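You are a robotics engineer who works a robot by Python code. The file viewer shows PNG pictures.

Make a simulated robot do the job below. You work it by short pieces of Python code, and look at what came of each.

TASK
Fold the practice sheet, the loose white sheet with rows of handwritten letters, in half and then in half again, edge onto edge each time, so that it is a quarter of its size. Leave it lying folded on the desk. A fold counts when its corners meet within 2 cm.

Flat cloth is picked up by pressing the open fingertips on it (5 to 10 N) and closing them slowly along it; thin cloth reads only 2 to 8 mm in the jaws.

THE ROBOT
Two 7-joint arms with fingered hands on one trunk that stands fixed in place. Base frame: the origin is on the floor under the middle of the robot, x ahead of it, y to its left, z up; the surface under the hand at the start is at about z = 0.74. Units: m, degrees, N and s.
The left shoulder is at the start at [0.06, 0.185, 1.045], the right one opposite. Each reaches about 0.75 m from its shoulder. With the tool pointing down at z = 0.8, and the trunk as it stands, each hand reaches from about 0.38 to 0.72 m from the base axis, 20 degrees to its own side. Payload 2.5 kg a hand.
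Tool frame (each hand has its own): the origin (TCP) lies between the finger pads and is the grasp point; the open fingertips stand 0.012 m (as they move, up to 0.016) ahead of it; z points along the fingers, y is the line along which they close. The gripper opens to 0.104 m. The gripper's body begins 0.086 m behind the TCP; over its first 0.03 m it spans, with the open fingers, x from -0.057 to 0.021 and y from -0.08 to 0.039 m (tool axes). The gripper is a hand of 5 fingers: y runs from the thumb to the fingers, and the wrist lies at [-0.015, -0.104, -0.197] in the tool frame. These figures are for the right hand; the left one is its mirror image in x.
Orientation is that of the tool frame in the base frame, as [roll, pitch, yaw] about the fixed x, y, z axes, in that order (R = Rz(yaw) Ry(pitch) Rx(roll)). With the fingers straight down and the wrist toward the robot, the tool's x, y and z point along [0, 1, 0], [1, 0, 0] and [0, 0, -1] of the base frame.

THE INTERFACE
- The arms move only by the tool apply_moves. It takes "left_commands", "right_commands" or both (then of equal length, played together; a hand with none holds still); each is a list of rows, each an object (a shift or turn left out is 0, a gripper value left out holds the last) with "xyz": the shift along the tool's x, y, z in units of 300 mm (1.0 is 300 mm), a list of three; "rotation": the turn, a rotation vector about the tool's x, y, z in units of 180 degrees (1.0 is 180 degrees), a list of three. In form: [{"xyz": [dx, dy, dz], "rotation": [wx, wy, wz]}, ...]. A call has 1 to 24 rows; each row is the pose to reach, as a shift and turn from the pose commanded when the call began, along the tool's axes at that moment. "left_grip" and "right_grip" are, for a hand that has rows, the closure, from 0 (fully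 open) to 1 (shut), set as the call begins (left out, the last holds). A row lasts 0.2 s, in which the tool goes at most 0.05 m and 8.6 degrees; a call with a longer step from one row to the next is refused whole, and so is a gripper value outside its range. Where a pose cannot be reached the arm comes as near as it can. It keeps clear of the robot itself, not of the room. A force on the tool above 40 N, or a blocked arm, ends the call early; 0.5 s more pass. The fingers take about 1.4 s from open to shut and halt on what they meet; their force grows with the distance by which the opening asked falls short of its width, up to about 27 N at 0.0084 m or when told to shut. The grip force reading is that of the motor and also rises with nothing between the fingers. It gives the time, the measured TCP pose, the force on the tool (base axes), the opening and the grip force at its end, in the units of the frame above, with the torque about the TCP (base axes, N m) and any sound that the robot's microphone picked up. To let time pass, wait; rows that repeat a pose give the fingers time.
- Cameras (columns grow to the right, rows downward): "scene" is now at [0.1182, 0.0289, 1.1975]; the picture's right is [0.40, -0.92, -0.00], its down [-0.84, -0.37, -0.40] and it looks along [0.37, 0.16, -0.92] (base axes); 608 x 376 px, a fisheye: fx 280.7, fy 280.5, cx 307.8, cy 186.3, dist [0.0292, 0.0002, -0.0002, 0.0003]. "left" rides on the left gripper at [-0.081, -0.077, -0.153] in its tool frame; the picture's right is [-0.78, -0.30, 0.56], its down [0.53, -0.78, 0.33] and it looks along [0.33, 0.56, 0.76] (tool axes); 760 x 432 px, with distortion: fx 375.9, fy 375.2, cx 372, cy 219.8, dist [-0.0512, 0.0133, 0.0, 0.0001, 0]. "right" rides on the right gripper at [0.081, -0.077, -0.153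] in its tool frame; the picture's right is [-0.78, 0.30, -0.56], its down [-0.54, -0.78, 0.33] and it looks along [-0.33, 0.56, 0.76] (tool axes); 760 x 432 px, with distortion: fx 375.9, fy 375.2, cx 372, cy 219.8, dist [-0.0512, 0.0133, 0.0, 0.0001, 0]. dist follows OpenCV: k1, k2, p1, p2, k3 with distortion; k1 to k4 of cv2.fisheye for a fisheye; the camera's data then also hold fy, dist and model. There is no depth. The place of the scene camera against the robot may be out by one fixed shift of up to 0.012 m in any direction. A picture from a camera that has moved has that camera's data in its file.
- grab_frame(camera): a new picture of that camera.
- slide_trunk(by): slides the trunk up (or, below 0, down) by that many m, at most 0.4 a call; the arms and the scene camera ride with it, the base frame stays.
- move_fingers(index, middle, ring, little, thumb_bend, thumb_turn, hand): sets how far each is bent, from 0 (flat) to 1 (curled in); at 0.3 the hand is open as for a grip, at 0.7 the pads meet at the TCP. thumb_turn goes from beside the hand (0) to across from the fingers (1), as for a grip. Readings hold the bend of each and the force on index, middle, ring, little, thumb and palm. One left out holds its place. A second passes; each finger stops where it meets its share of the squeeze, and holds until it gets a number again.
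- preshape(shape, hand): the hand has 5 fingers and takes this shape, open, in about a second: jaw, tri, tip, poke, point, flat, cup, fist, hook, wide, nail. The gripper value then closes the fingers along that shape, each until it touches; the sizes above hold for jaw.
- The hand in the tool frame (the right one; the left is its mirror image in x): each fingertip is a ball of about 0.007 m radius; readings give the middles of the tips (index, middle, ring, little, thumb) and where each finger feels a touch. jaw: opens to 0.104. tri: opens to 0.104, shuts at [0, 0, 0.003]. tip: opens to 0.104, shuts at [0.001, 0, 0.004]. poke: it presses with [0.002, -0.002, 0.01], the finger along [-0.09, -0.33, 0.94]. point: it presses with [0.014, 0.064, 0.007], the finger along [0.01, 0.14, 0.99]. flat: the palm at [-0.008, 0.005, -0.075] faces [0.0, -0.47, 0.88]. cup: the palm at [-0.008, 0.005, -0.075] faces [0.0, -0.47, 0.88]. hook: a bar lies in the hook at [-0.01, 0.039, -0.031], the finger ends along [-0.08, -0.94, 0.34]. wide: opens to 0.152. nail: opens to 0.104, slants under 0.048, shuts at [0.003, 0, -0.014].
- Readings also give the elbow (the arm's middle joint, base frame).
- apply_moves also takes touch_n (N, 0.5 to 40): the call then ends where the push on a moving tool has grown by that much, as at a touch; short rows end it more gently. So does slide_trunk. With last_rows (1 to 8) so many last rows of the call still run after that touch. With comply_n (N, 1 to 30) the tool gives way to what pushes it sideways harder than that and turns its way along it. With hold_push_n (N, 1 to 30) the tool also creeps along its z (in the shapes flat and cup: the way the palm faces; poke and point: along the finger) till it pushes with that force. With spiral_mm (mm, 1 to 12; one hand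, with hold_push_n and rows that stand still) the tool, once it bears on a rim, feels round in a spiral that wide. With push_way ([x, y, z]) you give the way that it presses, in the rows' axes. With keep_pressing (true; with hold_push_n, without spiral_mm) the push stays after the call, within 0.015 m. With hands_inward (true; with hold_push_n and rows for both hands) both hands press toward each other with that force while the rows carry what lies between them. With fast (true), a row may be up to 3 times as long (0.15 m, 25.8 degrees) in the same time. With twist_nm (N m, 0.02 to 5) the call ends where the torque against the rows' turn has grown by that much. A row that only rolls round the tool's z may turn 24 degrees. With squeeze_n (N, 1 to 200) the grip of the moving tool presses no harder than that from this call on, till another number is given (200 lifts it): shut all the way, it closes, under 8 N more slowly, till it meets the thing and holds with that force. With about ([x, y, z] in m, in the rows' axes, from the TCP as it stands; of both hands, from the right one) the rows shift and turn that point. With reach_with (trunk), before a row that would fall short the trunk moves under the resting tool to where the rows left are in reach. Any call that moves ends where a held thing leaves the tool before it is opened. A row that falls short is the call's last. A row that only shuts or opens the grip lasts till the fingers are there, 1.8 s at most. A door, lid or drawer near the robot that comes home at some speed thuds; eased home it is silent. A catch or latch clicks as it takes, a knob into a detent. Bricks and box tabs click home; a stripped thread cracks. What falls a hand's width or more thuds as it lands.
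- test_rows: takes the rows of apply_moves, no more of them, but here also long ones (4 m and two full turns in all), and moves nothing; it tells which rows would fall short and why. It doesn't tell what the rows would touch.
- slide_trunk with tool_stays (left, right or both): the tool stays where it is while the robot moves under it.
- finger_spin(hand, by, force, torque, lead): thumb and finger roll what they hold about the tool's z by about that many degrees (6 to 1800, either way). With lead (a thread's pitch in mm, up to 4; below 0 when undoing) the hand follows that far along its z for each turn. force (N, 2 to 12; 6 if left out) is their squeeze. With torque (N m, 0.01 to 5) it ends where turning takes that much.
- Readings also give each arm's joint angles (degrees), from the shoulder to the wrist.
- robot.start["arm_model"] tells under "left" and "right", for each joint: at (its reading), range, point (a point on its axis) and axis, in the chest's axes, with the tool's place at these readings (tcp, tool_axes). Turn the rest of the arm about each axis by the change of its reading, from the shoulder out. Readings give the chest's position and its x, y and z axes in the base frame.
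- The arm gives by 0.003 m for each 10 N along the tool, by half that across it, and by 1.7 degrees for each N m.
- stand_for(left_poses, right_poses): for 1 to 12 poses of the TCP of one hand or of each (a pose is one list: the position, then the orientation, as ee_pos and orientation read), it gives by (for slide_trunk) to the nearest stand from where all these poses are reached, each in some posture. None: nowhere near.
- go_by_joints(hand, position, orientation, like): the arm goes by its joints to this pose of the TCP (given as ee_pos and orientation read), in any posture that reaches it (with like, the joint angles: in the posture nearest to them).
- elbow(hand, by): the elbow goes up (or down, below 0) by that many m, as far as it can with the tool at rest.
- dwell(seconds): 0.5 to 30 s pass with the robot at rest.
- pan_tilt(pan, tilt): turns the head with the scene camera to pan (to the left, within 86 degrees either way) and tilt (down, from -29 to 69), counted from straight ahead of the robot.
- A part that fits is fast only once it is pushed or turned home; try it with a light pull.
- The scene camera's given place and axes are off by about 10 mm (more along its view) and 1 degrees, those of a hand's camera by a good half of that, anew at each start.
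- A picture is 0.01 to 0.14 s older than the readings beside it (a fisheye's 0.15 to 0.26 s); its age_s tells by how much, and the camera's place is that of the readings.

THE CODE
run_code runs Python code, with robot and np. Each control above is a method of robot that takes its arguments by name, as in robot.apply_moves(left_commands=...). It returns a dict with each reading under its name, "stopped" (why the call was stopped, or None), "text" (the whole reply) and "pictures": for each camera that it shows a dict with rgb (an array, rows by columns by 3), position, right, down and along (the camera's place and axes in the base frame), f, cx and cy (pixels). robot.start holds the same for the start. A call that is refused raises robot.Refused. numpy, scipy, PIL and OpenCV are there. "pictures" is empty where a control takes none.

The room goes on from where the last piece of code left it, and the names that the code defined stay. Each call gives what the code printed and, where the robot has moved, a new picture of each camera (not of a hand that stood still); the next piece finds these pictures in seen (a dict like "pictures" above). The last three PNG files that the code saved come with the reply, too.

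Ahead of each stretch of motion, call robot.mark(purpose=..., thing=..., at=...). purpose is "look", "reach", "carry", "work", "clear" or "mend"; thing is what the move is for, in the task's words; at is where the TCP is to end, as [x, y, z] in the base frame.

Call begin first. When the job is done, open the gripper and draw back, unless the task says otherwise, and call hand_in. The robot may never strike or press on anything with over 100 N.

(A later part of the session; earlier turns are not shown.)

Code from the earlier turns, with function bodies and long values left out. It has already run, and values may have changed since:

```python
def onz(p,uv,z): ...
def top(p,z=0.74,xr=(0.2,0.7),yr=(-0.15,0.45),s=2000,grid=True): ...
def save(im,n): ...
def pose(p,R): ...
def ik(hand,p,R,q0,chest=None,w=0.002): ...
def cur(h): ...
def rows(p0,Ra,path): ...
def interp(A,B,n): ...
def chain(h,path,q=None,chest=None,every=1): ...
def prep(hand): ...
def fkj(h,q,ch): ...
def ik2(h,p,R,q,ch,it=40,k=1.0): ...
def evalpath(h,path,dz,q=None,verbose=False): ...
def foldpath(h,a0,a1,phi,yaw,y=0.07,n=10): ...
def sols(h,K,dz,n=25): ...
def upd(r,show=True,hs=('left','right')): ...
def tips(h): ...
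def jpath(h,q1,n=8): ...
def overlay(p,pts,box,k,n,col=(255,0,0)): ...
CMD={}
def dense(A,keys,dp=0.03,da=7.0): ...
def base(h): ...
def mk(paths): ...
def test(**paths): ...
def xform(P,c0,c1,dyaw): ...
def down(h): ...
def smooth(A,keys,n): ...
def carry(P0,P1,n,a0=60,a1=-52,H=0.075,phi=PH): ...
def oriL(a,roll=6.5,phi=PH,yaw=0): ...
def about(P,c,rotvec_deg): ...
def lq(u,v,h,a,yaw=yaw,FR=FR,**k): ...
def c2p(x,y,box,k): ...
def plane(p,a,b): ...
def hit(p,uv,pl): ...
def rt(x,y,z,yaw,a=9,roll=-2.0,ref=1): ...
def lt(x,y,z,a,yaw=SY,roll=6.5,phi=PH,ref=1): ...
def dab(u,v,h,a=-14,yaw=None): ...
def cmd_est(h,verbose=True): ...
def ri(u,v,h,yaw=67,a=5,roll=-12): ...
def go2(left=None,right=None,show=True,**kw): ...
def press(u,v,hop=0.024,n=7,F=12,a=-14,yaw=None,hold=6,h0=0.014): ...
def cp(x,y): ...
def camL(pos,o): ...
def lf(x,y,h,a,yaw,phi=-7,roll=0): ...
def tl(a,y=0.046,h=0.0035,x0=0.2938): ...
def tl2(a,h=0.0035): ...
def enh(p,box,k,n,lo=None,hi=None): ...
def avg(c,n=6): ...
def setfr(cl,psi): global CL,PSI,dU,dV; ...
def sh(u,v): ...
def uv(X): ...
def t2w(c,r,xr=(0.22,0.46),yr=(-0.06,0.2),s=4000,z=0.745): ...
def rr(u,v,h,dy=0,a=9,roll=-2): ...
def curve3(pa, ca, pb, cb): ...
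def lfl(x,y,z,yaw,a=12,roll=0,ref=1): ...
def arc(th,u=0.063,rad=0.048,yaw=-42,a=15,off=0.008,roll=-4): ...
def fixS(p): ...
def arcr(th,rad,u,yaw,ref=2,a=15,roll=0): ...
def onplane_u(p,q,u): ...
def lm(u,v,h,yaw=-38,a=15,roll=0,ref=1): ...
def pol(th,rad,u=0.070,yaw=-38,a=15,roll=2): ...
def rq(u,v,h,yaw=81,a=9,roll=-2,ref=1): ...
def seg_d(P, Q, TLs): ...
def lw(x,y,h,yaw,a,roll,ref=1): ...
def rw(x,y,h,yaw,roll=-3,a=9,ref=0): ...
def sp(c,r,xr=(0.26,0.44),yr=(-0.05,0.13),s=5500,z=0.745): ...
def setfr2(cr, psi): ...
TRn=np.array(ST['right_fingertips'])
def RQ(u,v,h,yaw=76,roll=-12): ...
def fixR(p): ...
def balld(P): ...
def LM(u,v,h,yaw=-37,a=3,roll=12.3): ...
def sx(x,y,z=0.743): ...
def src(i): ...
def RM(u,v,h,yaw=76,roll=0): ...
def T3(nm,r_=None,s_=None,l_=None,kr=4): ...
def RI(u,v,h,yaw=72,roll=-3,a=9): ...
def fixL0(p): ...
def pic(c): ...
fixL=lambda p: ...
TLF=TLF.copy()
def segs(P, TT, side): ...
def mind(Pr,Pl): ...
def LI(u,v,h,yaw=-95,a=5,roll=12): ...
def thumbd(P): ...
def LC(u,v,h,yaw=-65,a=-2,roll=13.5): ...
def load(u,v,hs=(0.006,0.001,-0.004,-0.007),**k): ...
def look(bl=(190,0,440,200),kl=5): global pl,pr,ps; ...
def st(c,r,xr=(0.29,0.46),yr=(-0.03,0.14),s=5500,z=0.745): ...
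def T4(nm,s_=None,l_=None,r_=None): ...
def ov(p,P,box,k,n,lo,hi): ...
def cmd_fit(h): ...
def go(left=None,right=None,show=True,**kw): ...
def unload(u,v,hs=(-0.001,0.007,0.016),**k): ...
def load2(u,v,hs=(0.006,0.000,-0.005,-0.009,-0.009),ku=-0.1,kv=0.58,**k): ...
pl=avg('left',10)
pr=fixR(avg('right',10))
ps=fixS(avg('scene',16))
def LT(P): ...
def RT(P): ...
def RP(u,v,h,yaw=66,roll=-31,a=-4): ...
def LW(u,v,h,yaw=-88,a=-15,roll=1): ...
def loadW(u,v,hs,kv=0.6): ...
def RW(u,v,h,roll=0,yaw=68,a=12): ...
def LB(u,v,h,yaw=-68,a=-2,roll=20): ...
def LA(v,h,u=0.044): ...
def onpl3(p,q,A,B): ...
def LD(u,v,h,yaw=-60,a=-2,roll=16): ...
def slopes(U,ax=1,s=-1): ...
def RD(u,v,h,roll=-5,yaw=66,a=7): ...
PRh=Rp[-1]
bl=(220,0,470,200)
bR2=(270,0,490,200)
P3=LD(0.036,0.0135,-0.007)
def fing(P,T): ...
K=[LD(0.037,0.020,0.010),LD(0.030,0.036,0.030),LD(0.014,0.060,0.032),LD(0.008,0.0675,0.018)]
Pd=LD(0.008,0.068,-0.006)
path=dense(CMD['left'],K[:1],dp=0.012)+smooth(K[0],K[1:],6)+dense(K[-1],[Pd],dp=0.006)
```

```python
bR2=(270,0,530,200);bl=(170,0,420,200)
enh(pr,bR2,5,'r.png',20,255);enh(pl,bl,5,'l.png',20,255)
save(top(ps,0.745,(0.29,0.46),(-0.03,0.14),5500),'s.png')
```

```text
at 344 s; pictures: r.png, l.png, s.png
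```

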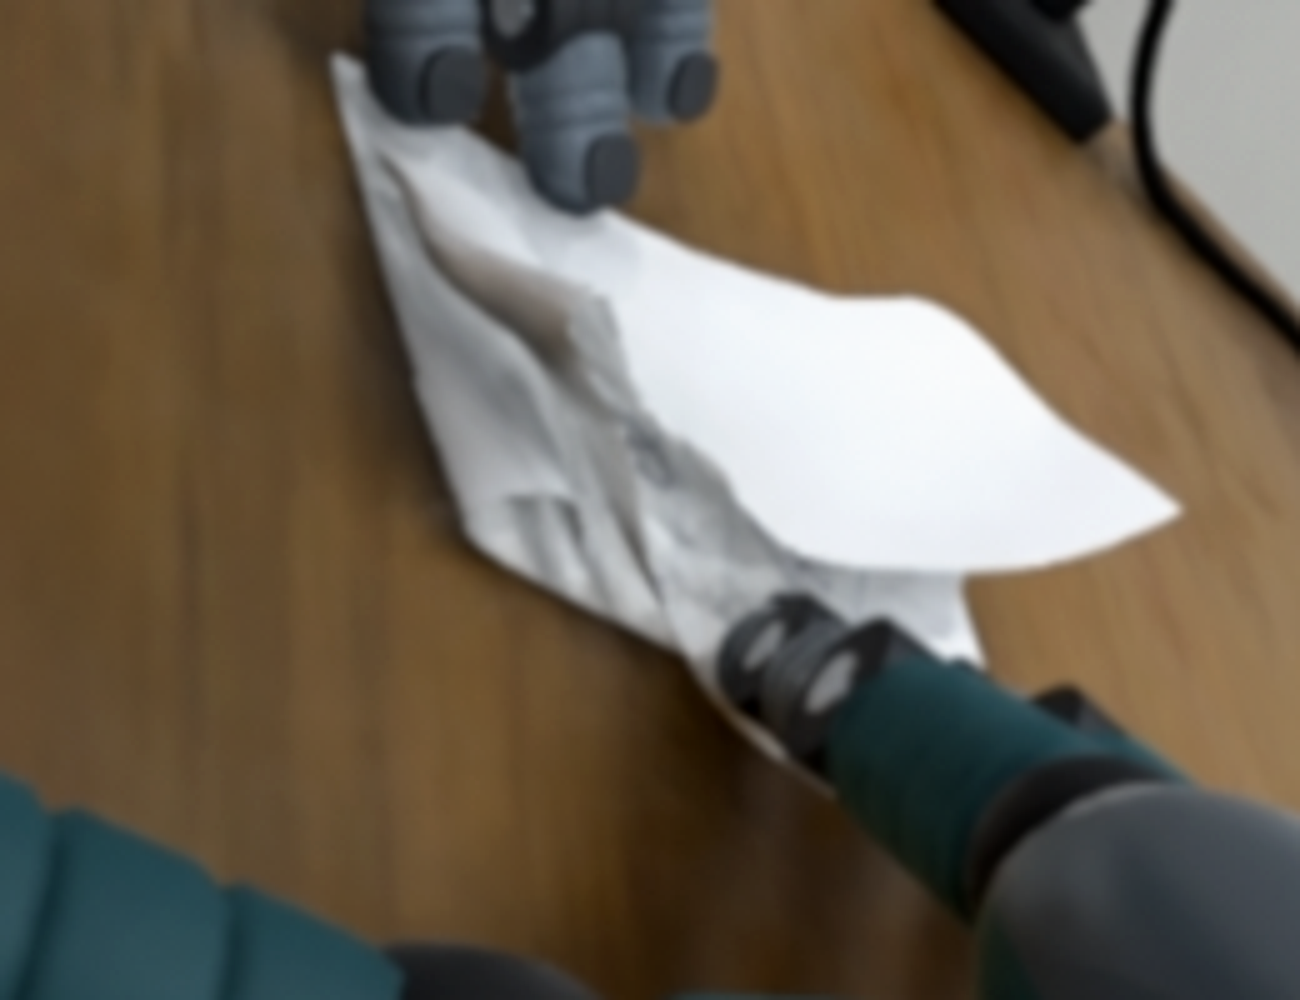

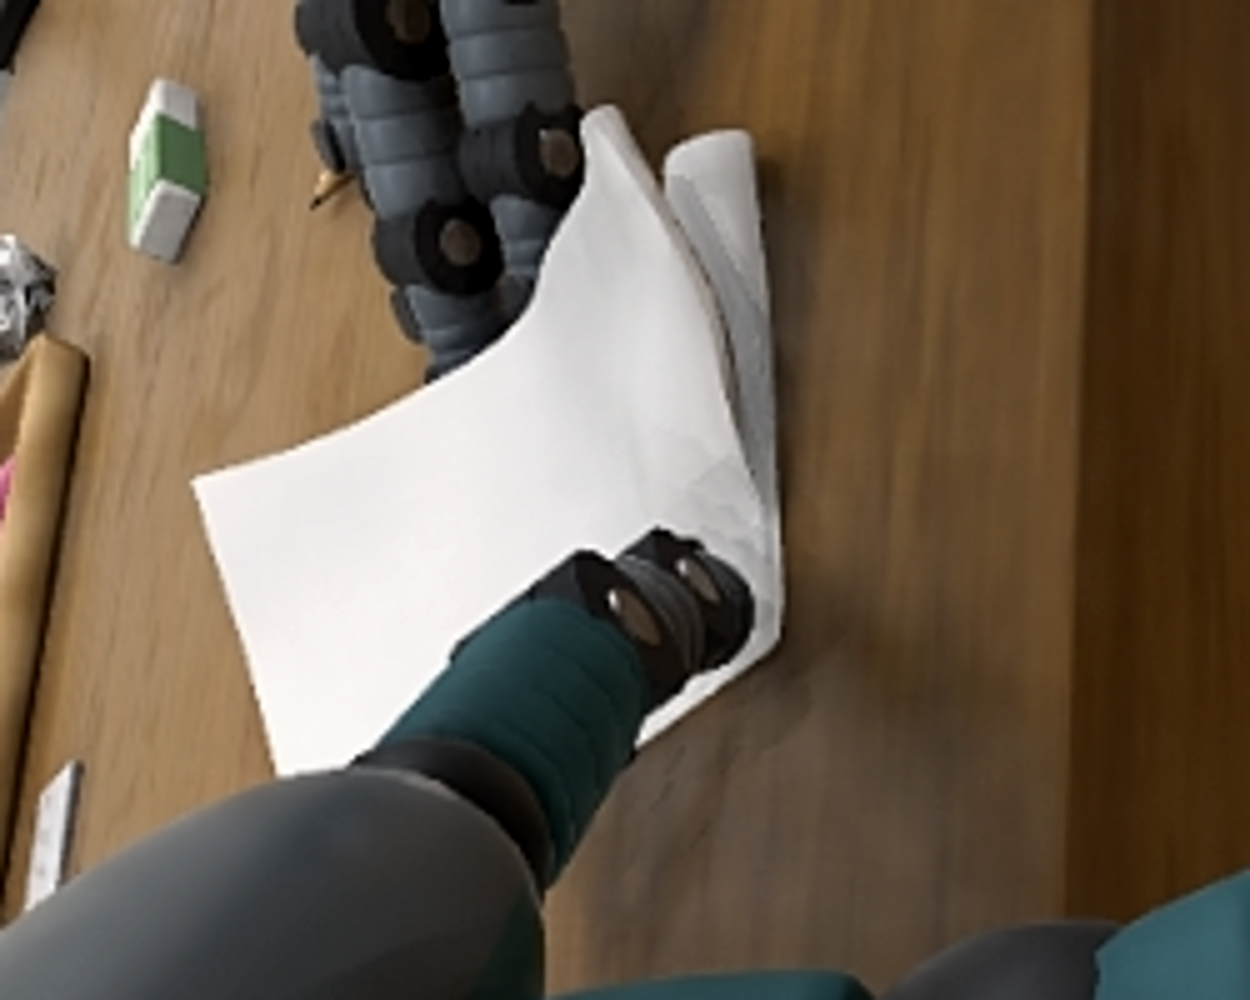

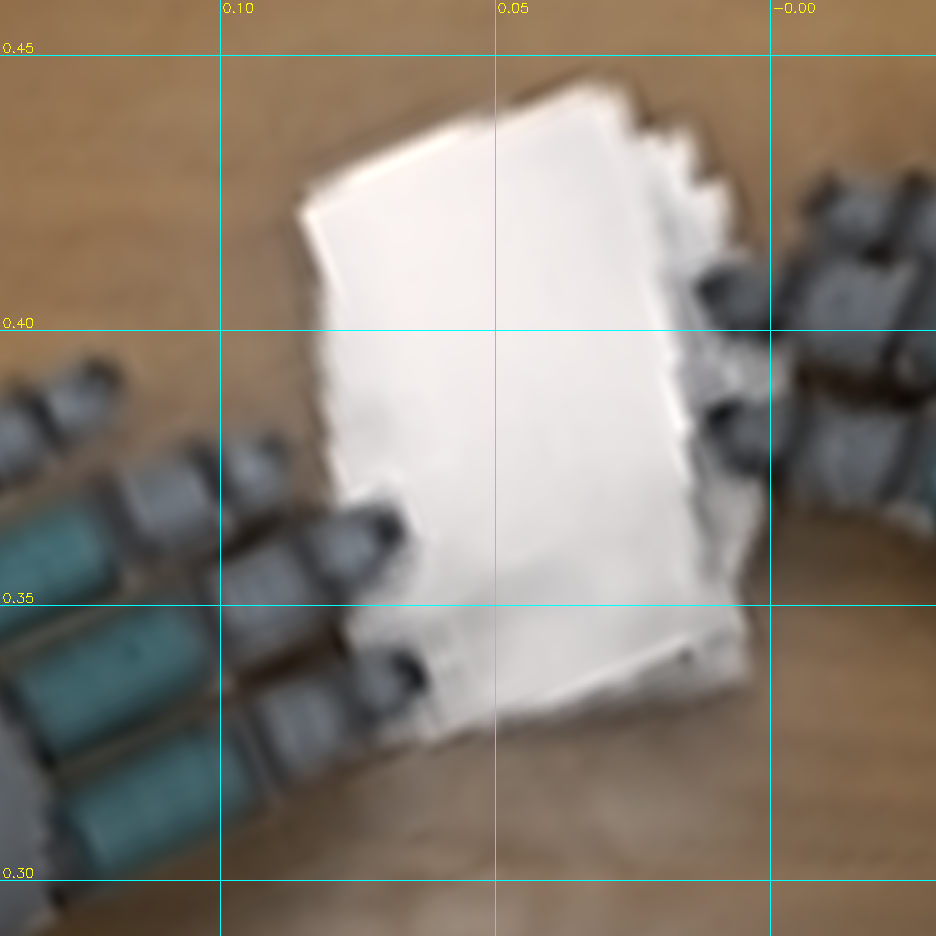

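```python
X=T4('LL',s_=(605,82),l_=(193,482),r_=(1180,512))
X=T4('LL lr',l_=(193,482),r_=(1180,512))
X=T4('fold far',s_=(302,210),r_=(925,298))
X=T4('fold spine',l_=(780,643),r_=(335,55))
X=T4('CR',l_=(748,131),r_=(467,537))
X=T4('CL',l_=(597,105),r_=(590,295))
for q in [(302,210),(325,290),(330,450),(688,135),(725,185),(745,680),(778,470)]:
    print(q,np.round(uv([0.46-q[1]/5500,0.14-q[0]/5500,0.745])[0],4))
```

```text
LL [0.0926 0.0179 0.042 ] [array([ 1.3, -0.4]), array([1.2, 0.9]), array([-2.2, -3.4])]
LL lr [0.0946 0.0161 0.0421] [array([0.4, 0.1]), array([ 0.4, -0.2])]
fold far [0.0902 0.0726 0.0201] [array([ 1.4, -1. ]), array([-4.7, -2.8])]
fold spine [0.0001 0.0739 0.0021] [array([-0.3,  0. ]), array([-0.2,  0.1])]
CR [0.002  0.0004 0.005 ] [array([ 1.8, -0. ]), array([ 2.2, -0.8])]
CL [0.     0.012  0.0275] [array([0.8, 0.1]), array([ 0.9, -0.4])]
(302, 210) [0.0949 0.0755 0.005 ]
(325, 290) [0.08  0.073 0.005]
(330, 450) [0.051  0.0754 0.005 ]
(688, 135) [0.1005 0.0043 0.005 ]
(725, 185) [ 0.0907 -0.0014  0.005 ]
(745, 680) [0.0009 0.0052 0.005 ]
(778, 470) [ 0.0382 -0.0051  0.005 ]
at 344 s; pictures: none, as the robot has not moved
```

```python
K=[LD(0.009,0.070,0.012),LD(0.020,0.069,0.030),LD(0.050,0.066,0.038),LD(0.064,0.0635,0.030)]
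K2=[LD(0.065,0.066,0.018),LD(0.066,0.069,0.008),LD(0.066,0.069,-0.006)]
print([ (balld(k),thumbd(k)) for k in K+K2])
robot.mark(purpose='work',thing='practice sheet',at=list(K2[-1][0]))
path=dense(CMD['left'],K[:1],dp=0.012)+smooth(K[0],K[1:],6)+dense(K[-1],K2,dp=0.006)
r=go2(left=path+[K2[-1]],right=[PRh]*(len(path)+1))
look(bl)
```

```text
[(np.float64(0.088), np.float64(0.126)), (np.float64(0.101), np.float64(0.127)), (np.float64(0.115), np.float64(0.116)), (np.float64(0.115), np.float64(0.105)), (np.float64(0.104), np.float64(0.095)), (np.float64(0.095), np.float64(0.086)), (np.float64(0.08), np.float64(0.074))]
stopped: stopped in row 5 (left hand): the held thing left the tool; the commanded pose is now the measured one t 345.5 chest [0.0008, 0.0001, 1.1678]
left [0.3079, 0.1621, 0.7419] [-177.6, -16.6, 30.0] F [0.3, -0.3, 0.2] w 0.1676 g 0.1 ff [0.1, 0.0, 0.1, 0.0, 0.0, 0.0] q [1.0, 61.5, -49.9, 124.0, 19.0, -38.6, 1.3]
right [0.3582, -0.0843, 0.7119] [171.2, 4.8, 155.8] F [-0.3, 0.7, 2.6] w 0.1654 g 0.0 ff [0.0, 0.1, 0.0, 0.0, 0.0, 0.0] q [5.6, 39.5, -38.9, 100.3, -118.0, 39.5, 133.8]
stopped: None t 348.7 chest [0.0019, -0.0001, 1.1674]
left [0.3606, 0.1719, 0.7238] [-179.7, -16.4, 30.2] F [-0.7, -1.5, 8.5] w 0.169 g 0.3 ff [0.0, 0.2, 0.1, 0.0, 0.0, 0.0] q [11.2, 57.6, -53.3, 110.3, 33.0, -31.6, -10.6]
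right [0.3569, -0.0843, 0.7108] [171.6, 4.9, 155.8] F [-0.1, -0.4, 7.6] w 0.1662 g 0.1 ff [0.1, 0.1, 0.1, 0.1, 0.0, 0.0] q [5.8, 38.9, -39.1, 100.1, -119.4, 40.1, 134.8]
R [[0.0461, -0.0003, 0.0065], [0.071, -0.0025, 0.0067]] [-0.1, -0.4, 7.6]
L [[0.0673, 0.0697, 0.0072], [0.0929, 0.0706, 0.0083], [0.107, 0.0887, 0.0157]] [-0.7, -1.5, 8.5]
at 349 s; pictures: scene, left, r.png, s.png, l.png
```

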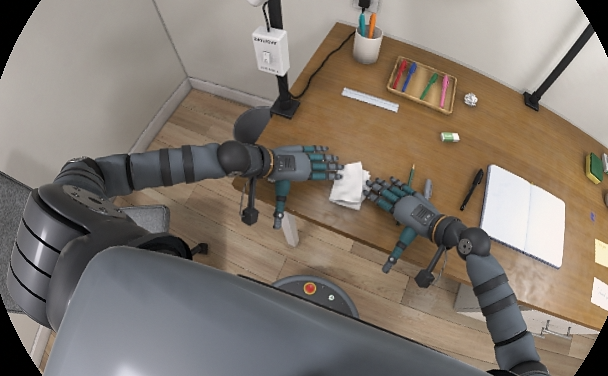

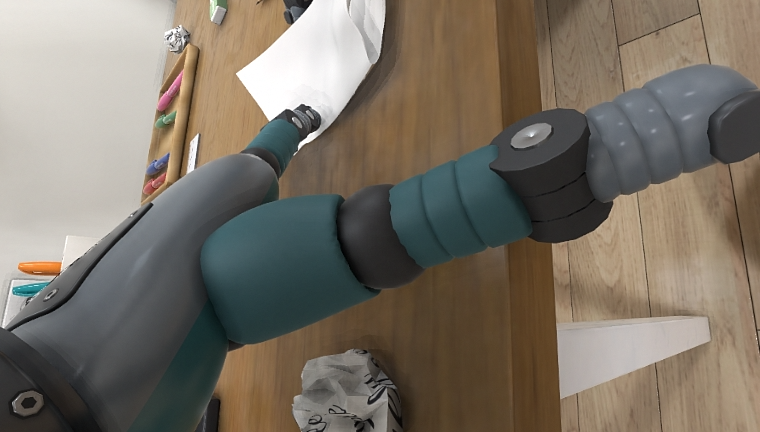

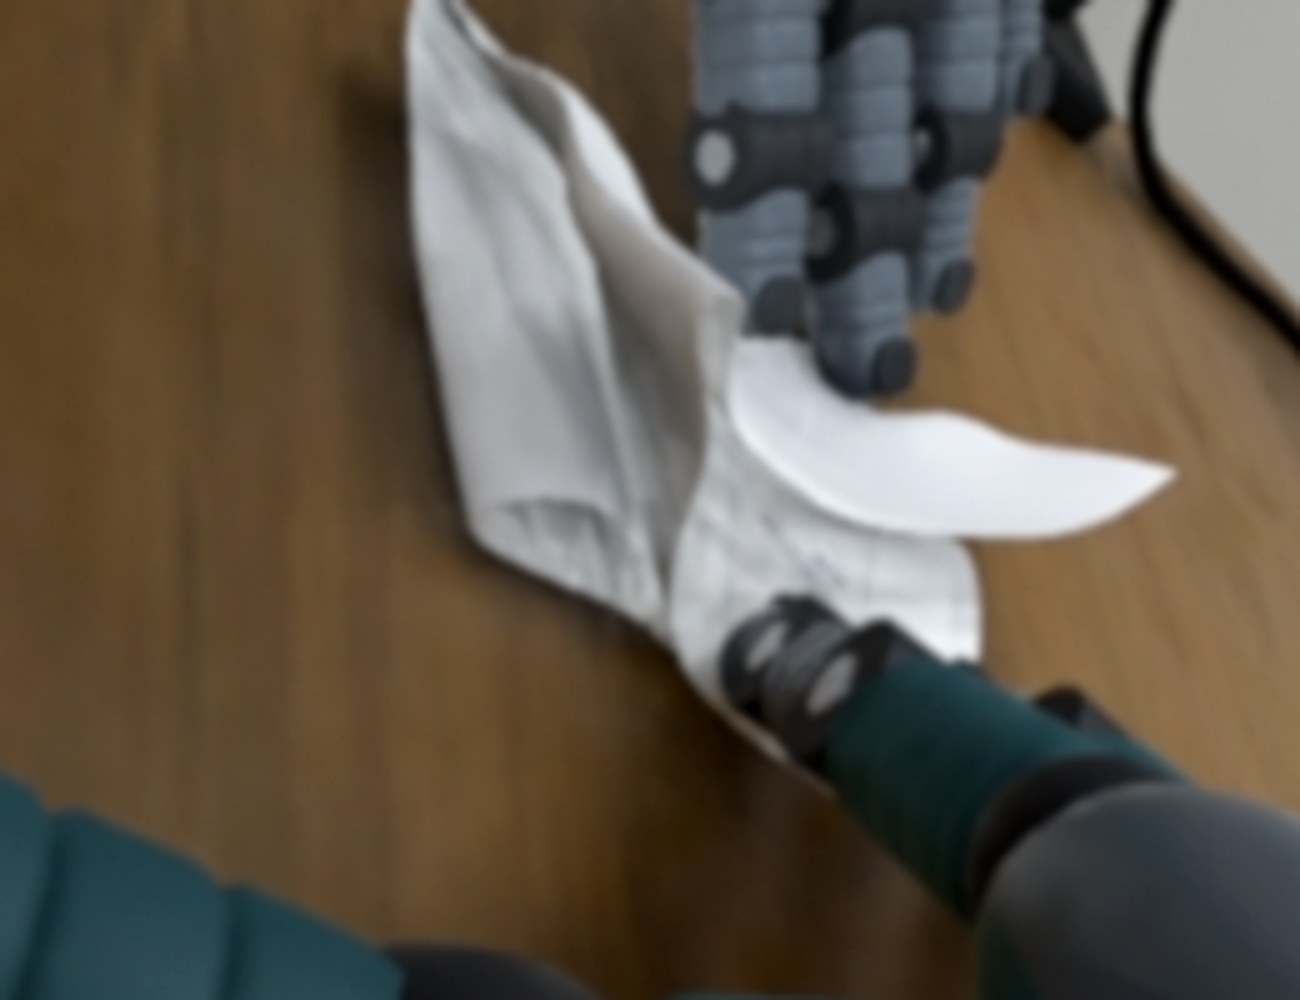

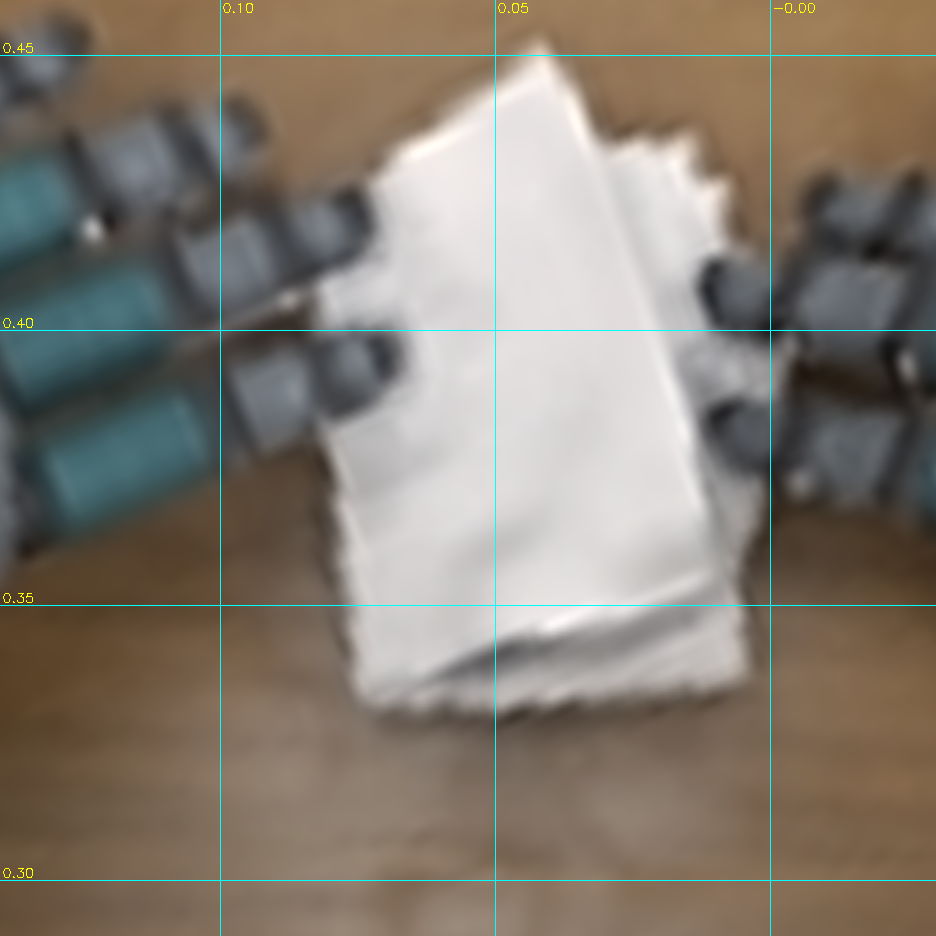

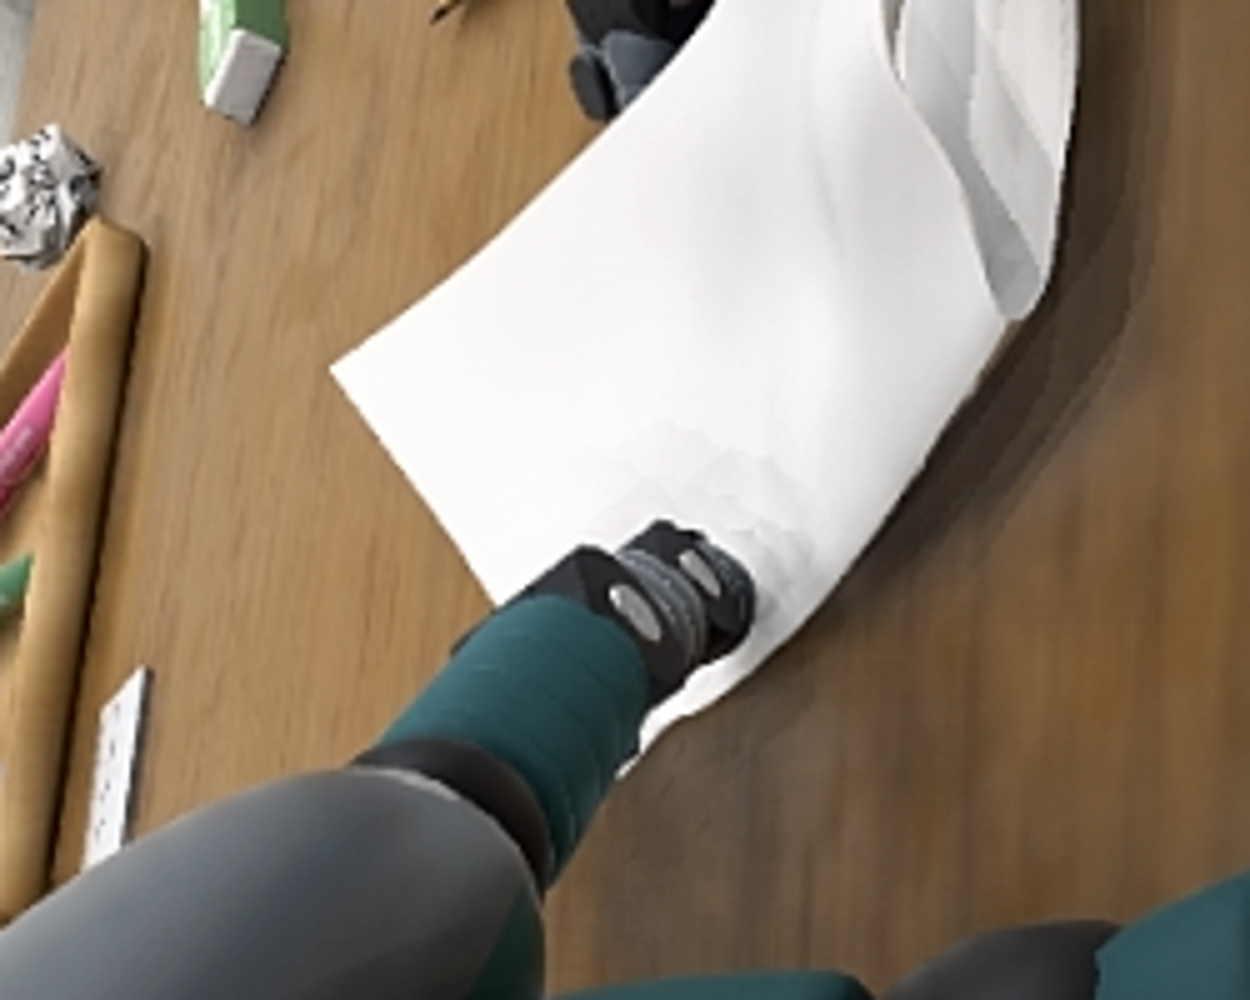

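```python
p0=pl
r=upd(robot.dwell(seconds=12),True,hs=['left','right'])
look(bl)
a=np.array(p0['rgb'],float)[40:110,220:280].mean(2);b=np.array(pl['rgb'],float)[40:110,220:280].mean(2)
import cv2
print(cv2.phaseCorrelate(a,b))
```

```text
stopped: None t 360.7 chest [0.002, -0.0002, 1.1674]
left [0.3606, 0.172, 0.7238] [-179.6, -16.6, 30.3] F [-1.3, -2.3, 8.1] w 0.169 g 0.1 ff [0.0, 0.2, 0.1, 0.0, 0.0, 0.0] q [11.2, 57.6, -53.3, 110.3, 33.0, -31.7, -10.6]
right [0.3569, -0.0843, 0.7109] [171.6, 4.9, 155.8] F [-0.6, -0.3, 6.8] w 0.1662 g 0.0 ff [0.1, 0.0, 0.1, 0.1, 0.0, 0.0] q [5.8, 39.0, -39.1, 100.2, -119.4, 40.1, 134.9]
R [[0.0461, -0.0003, 0.0066], [0.071, -0.0025, 0.0068]] [-0.6, -0.3, 6.8]
L [[0.0675, 0.0698, 0.007], [0.0931, 0.0708, 0.0081], [0.1072, 0.0889, 0.0156]] [-1.3, -2.3, 8.1]
((0.004155325234322049, -0.053519630985441324), 1.0536436441387587)
at 361 s; pictures: scene, r.png, s.png, l.png
```

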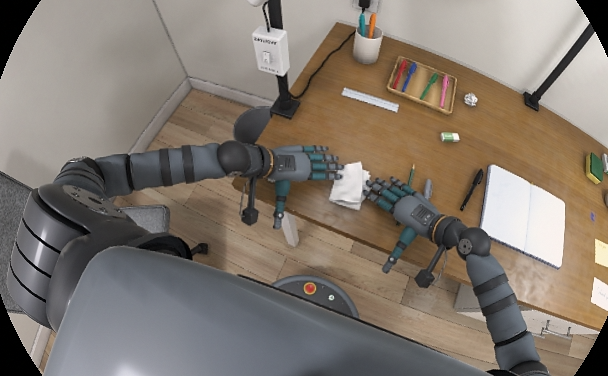

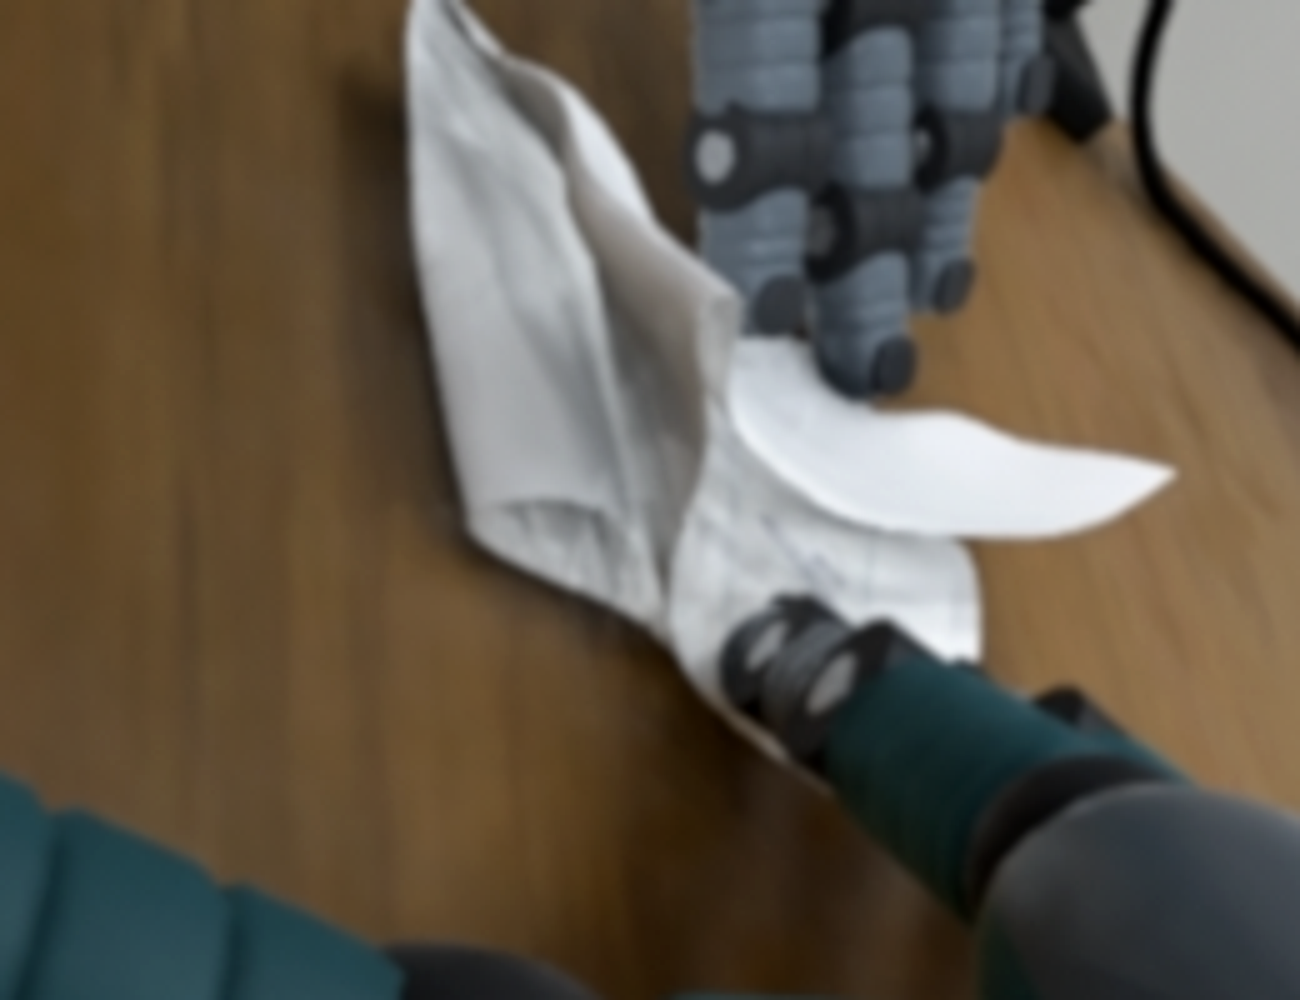

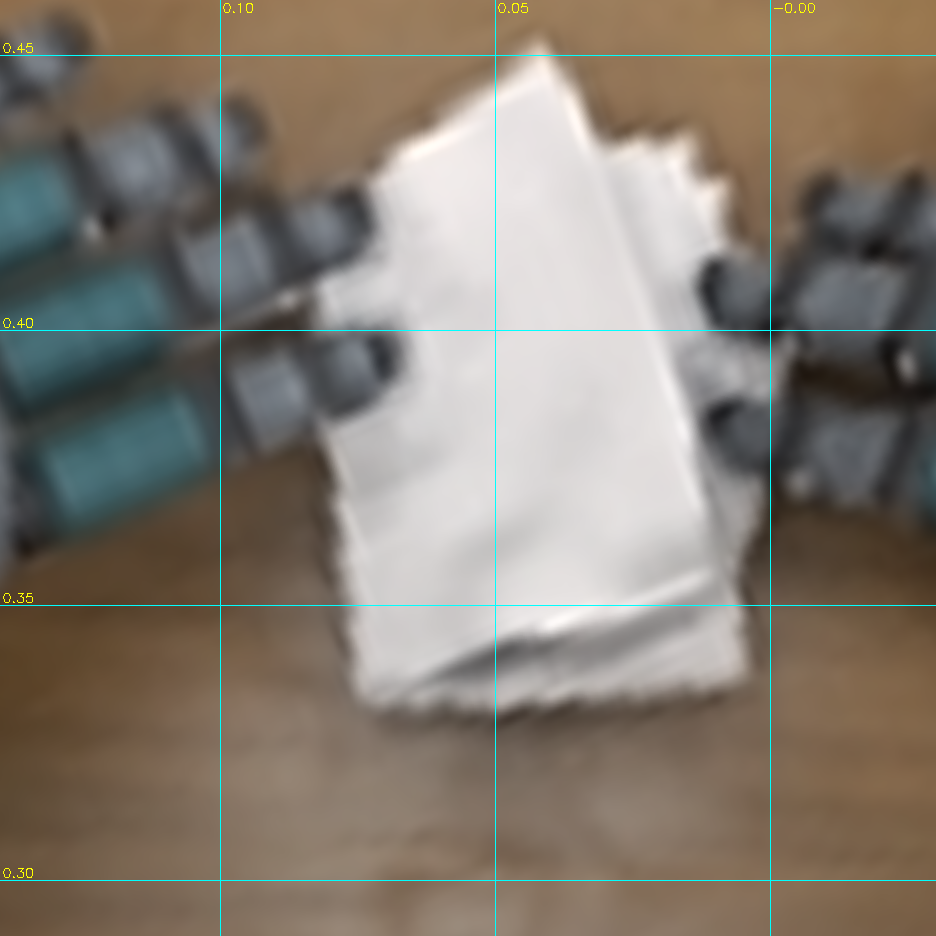

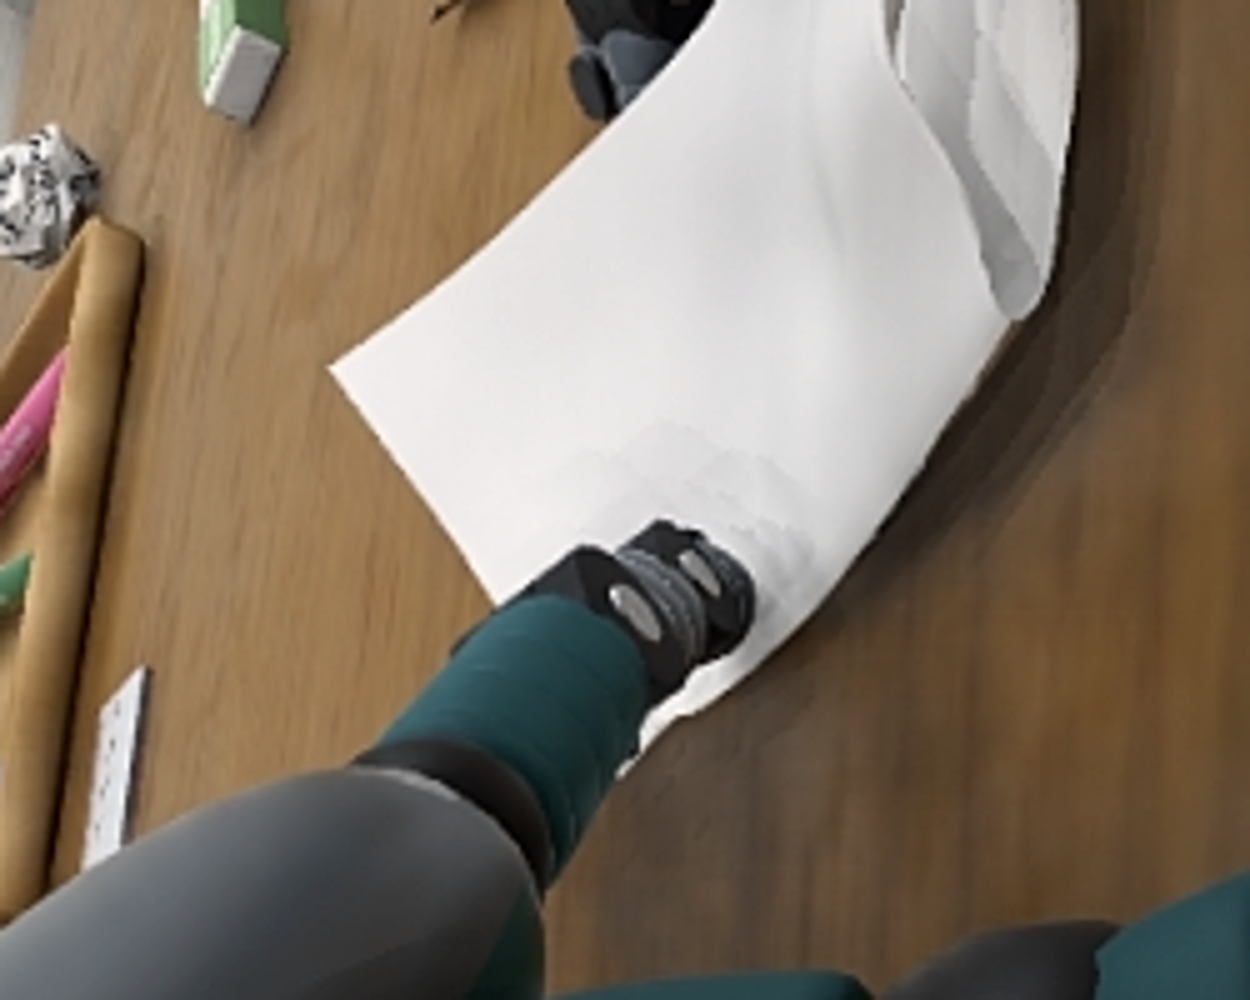

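```python
PRv=RW(0.070,-0.026,0.048,-8,76,10);PLv=LD(0.028,0.094,0.048)
robot.mark(purpose='clear',thing='practice sheet',at=list(PLv[0]))
Rk=[RD(0.046,-0.002,0.008),RD(0.048,-0.012,0.016),RW(0.058,-0.024,0.034,-7,72,9),PRv]
Lk=[LD(0.067,0.071,0.010),LD(0.062,0.080,0.026),LD(0.045,0.090,0.042),PLv]
pR=dense(CMD['right'],Rk[:1],dp=0.007)+smooth(Rk[0],Rk[1:],7)
pL=dense(CMD['left'],Lk[:1],dp=0.009)+smooth(Lk[0],Lk[1:],6)
n=max(len(pR),len(pL)+1)
pL=[CMD['left']]*(n-len(pL))+pL;pR=pR+[pR[-1]]*(n-len(pR))
r=go2(left=pL+[pL[-1]],right=pR+[pR[-1]])
bR2=(250,0,470,200);bl=(170,0,420,200)
look(bl)
```

```text
stopped: stopped in row 6 (left hand): the held thing left the tool; the commanded pose is now the measured one t 362.2 chest [0.0027, 0.0005, 1.1677]
left [0.3592, 0.1714, 0.7428] [-177.2, -16.4, 29.7] F [0.4, 0.0, -0.4] w 0.1676 g 0.1 ff [0.0, 0.0, 0.1, 0.0, 0.0, 0.0] q [12.4, 59.1, -52.3, 115.3, 33.2, -38.1, -8.9]
right [0.3653, -0.0977, 0.7298] [172.9, 5.1, 156.6] F [-0.7, 0.2, 0.3] w 0.165 g 0.1 ff [0.0, 0.1, 0.0, 0.0, 0.0, 0.0] q [7.4, 41.6, -37.5, 103.0, -118.0, 43.9, 136.0]
stopped: None t 363.8 chest [0.0027, 0.0006, 1.1677]
left [0.3205, 0.1877, 0.7701] [-177.3, -16.5, 29.8] F [0.0, -0.4, 0.4] w 0.1676 g 0.1 ff [0.1, 0.1, 0.0, 0.0, 0.1, 0.0] q [4.8, 69.8, -48.6, 126.8, 28.8, -36.6, -0.8]
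right [0.4026, -0.107, 0.7535] [169.8, 7.8, 166.1] F [1.3, 0.7, -0.4] w 0.165 g 0.1 ff [0.1, 0.1, 0.0, 0.0, 0.1, 0.1] q [16.4, 41.7, -37.3, 94.8, -100.0, 49.7, 115.5]
R [[0.0705, -0.0271, 0.0468], [0.0942, -0.022, 0.0495]] [1.3, 0.7, -0.4]
L [[0.029, 0.0931, 0.0463], [0.0539, 0.0948, 0.046], [0.0698, 0.1081, 0.0581]] [0.0, -0.4, 0.4]
at 364 s; pictures: scene, right, left, r.png, s.png, l.png
```

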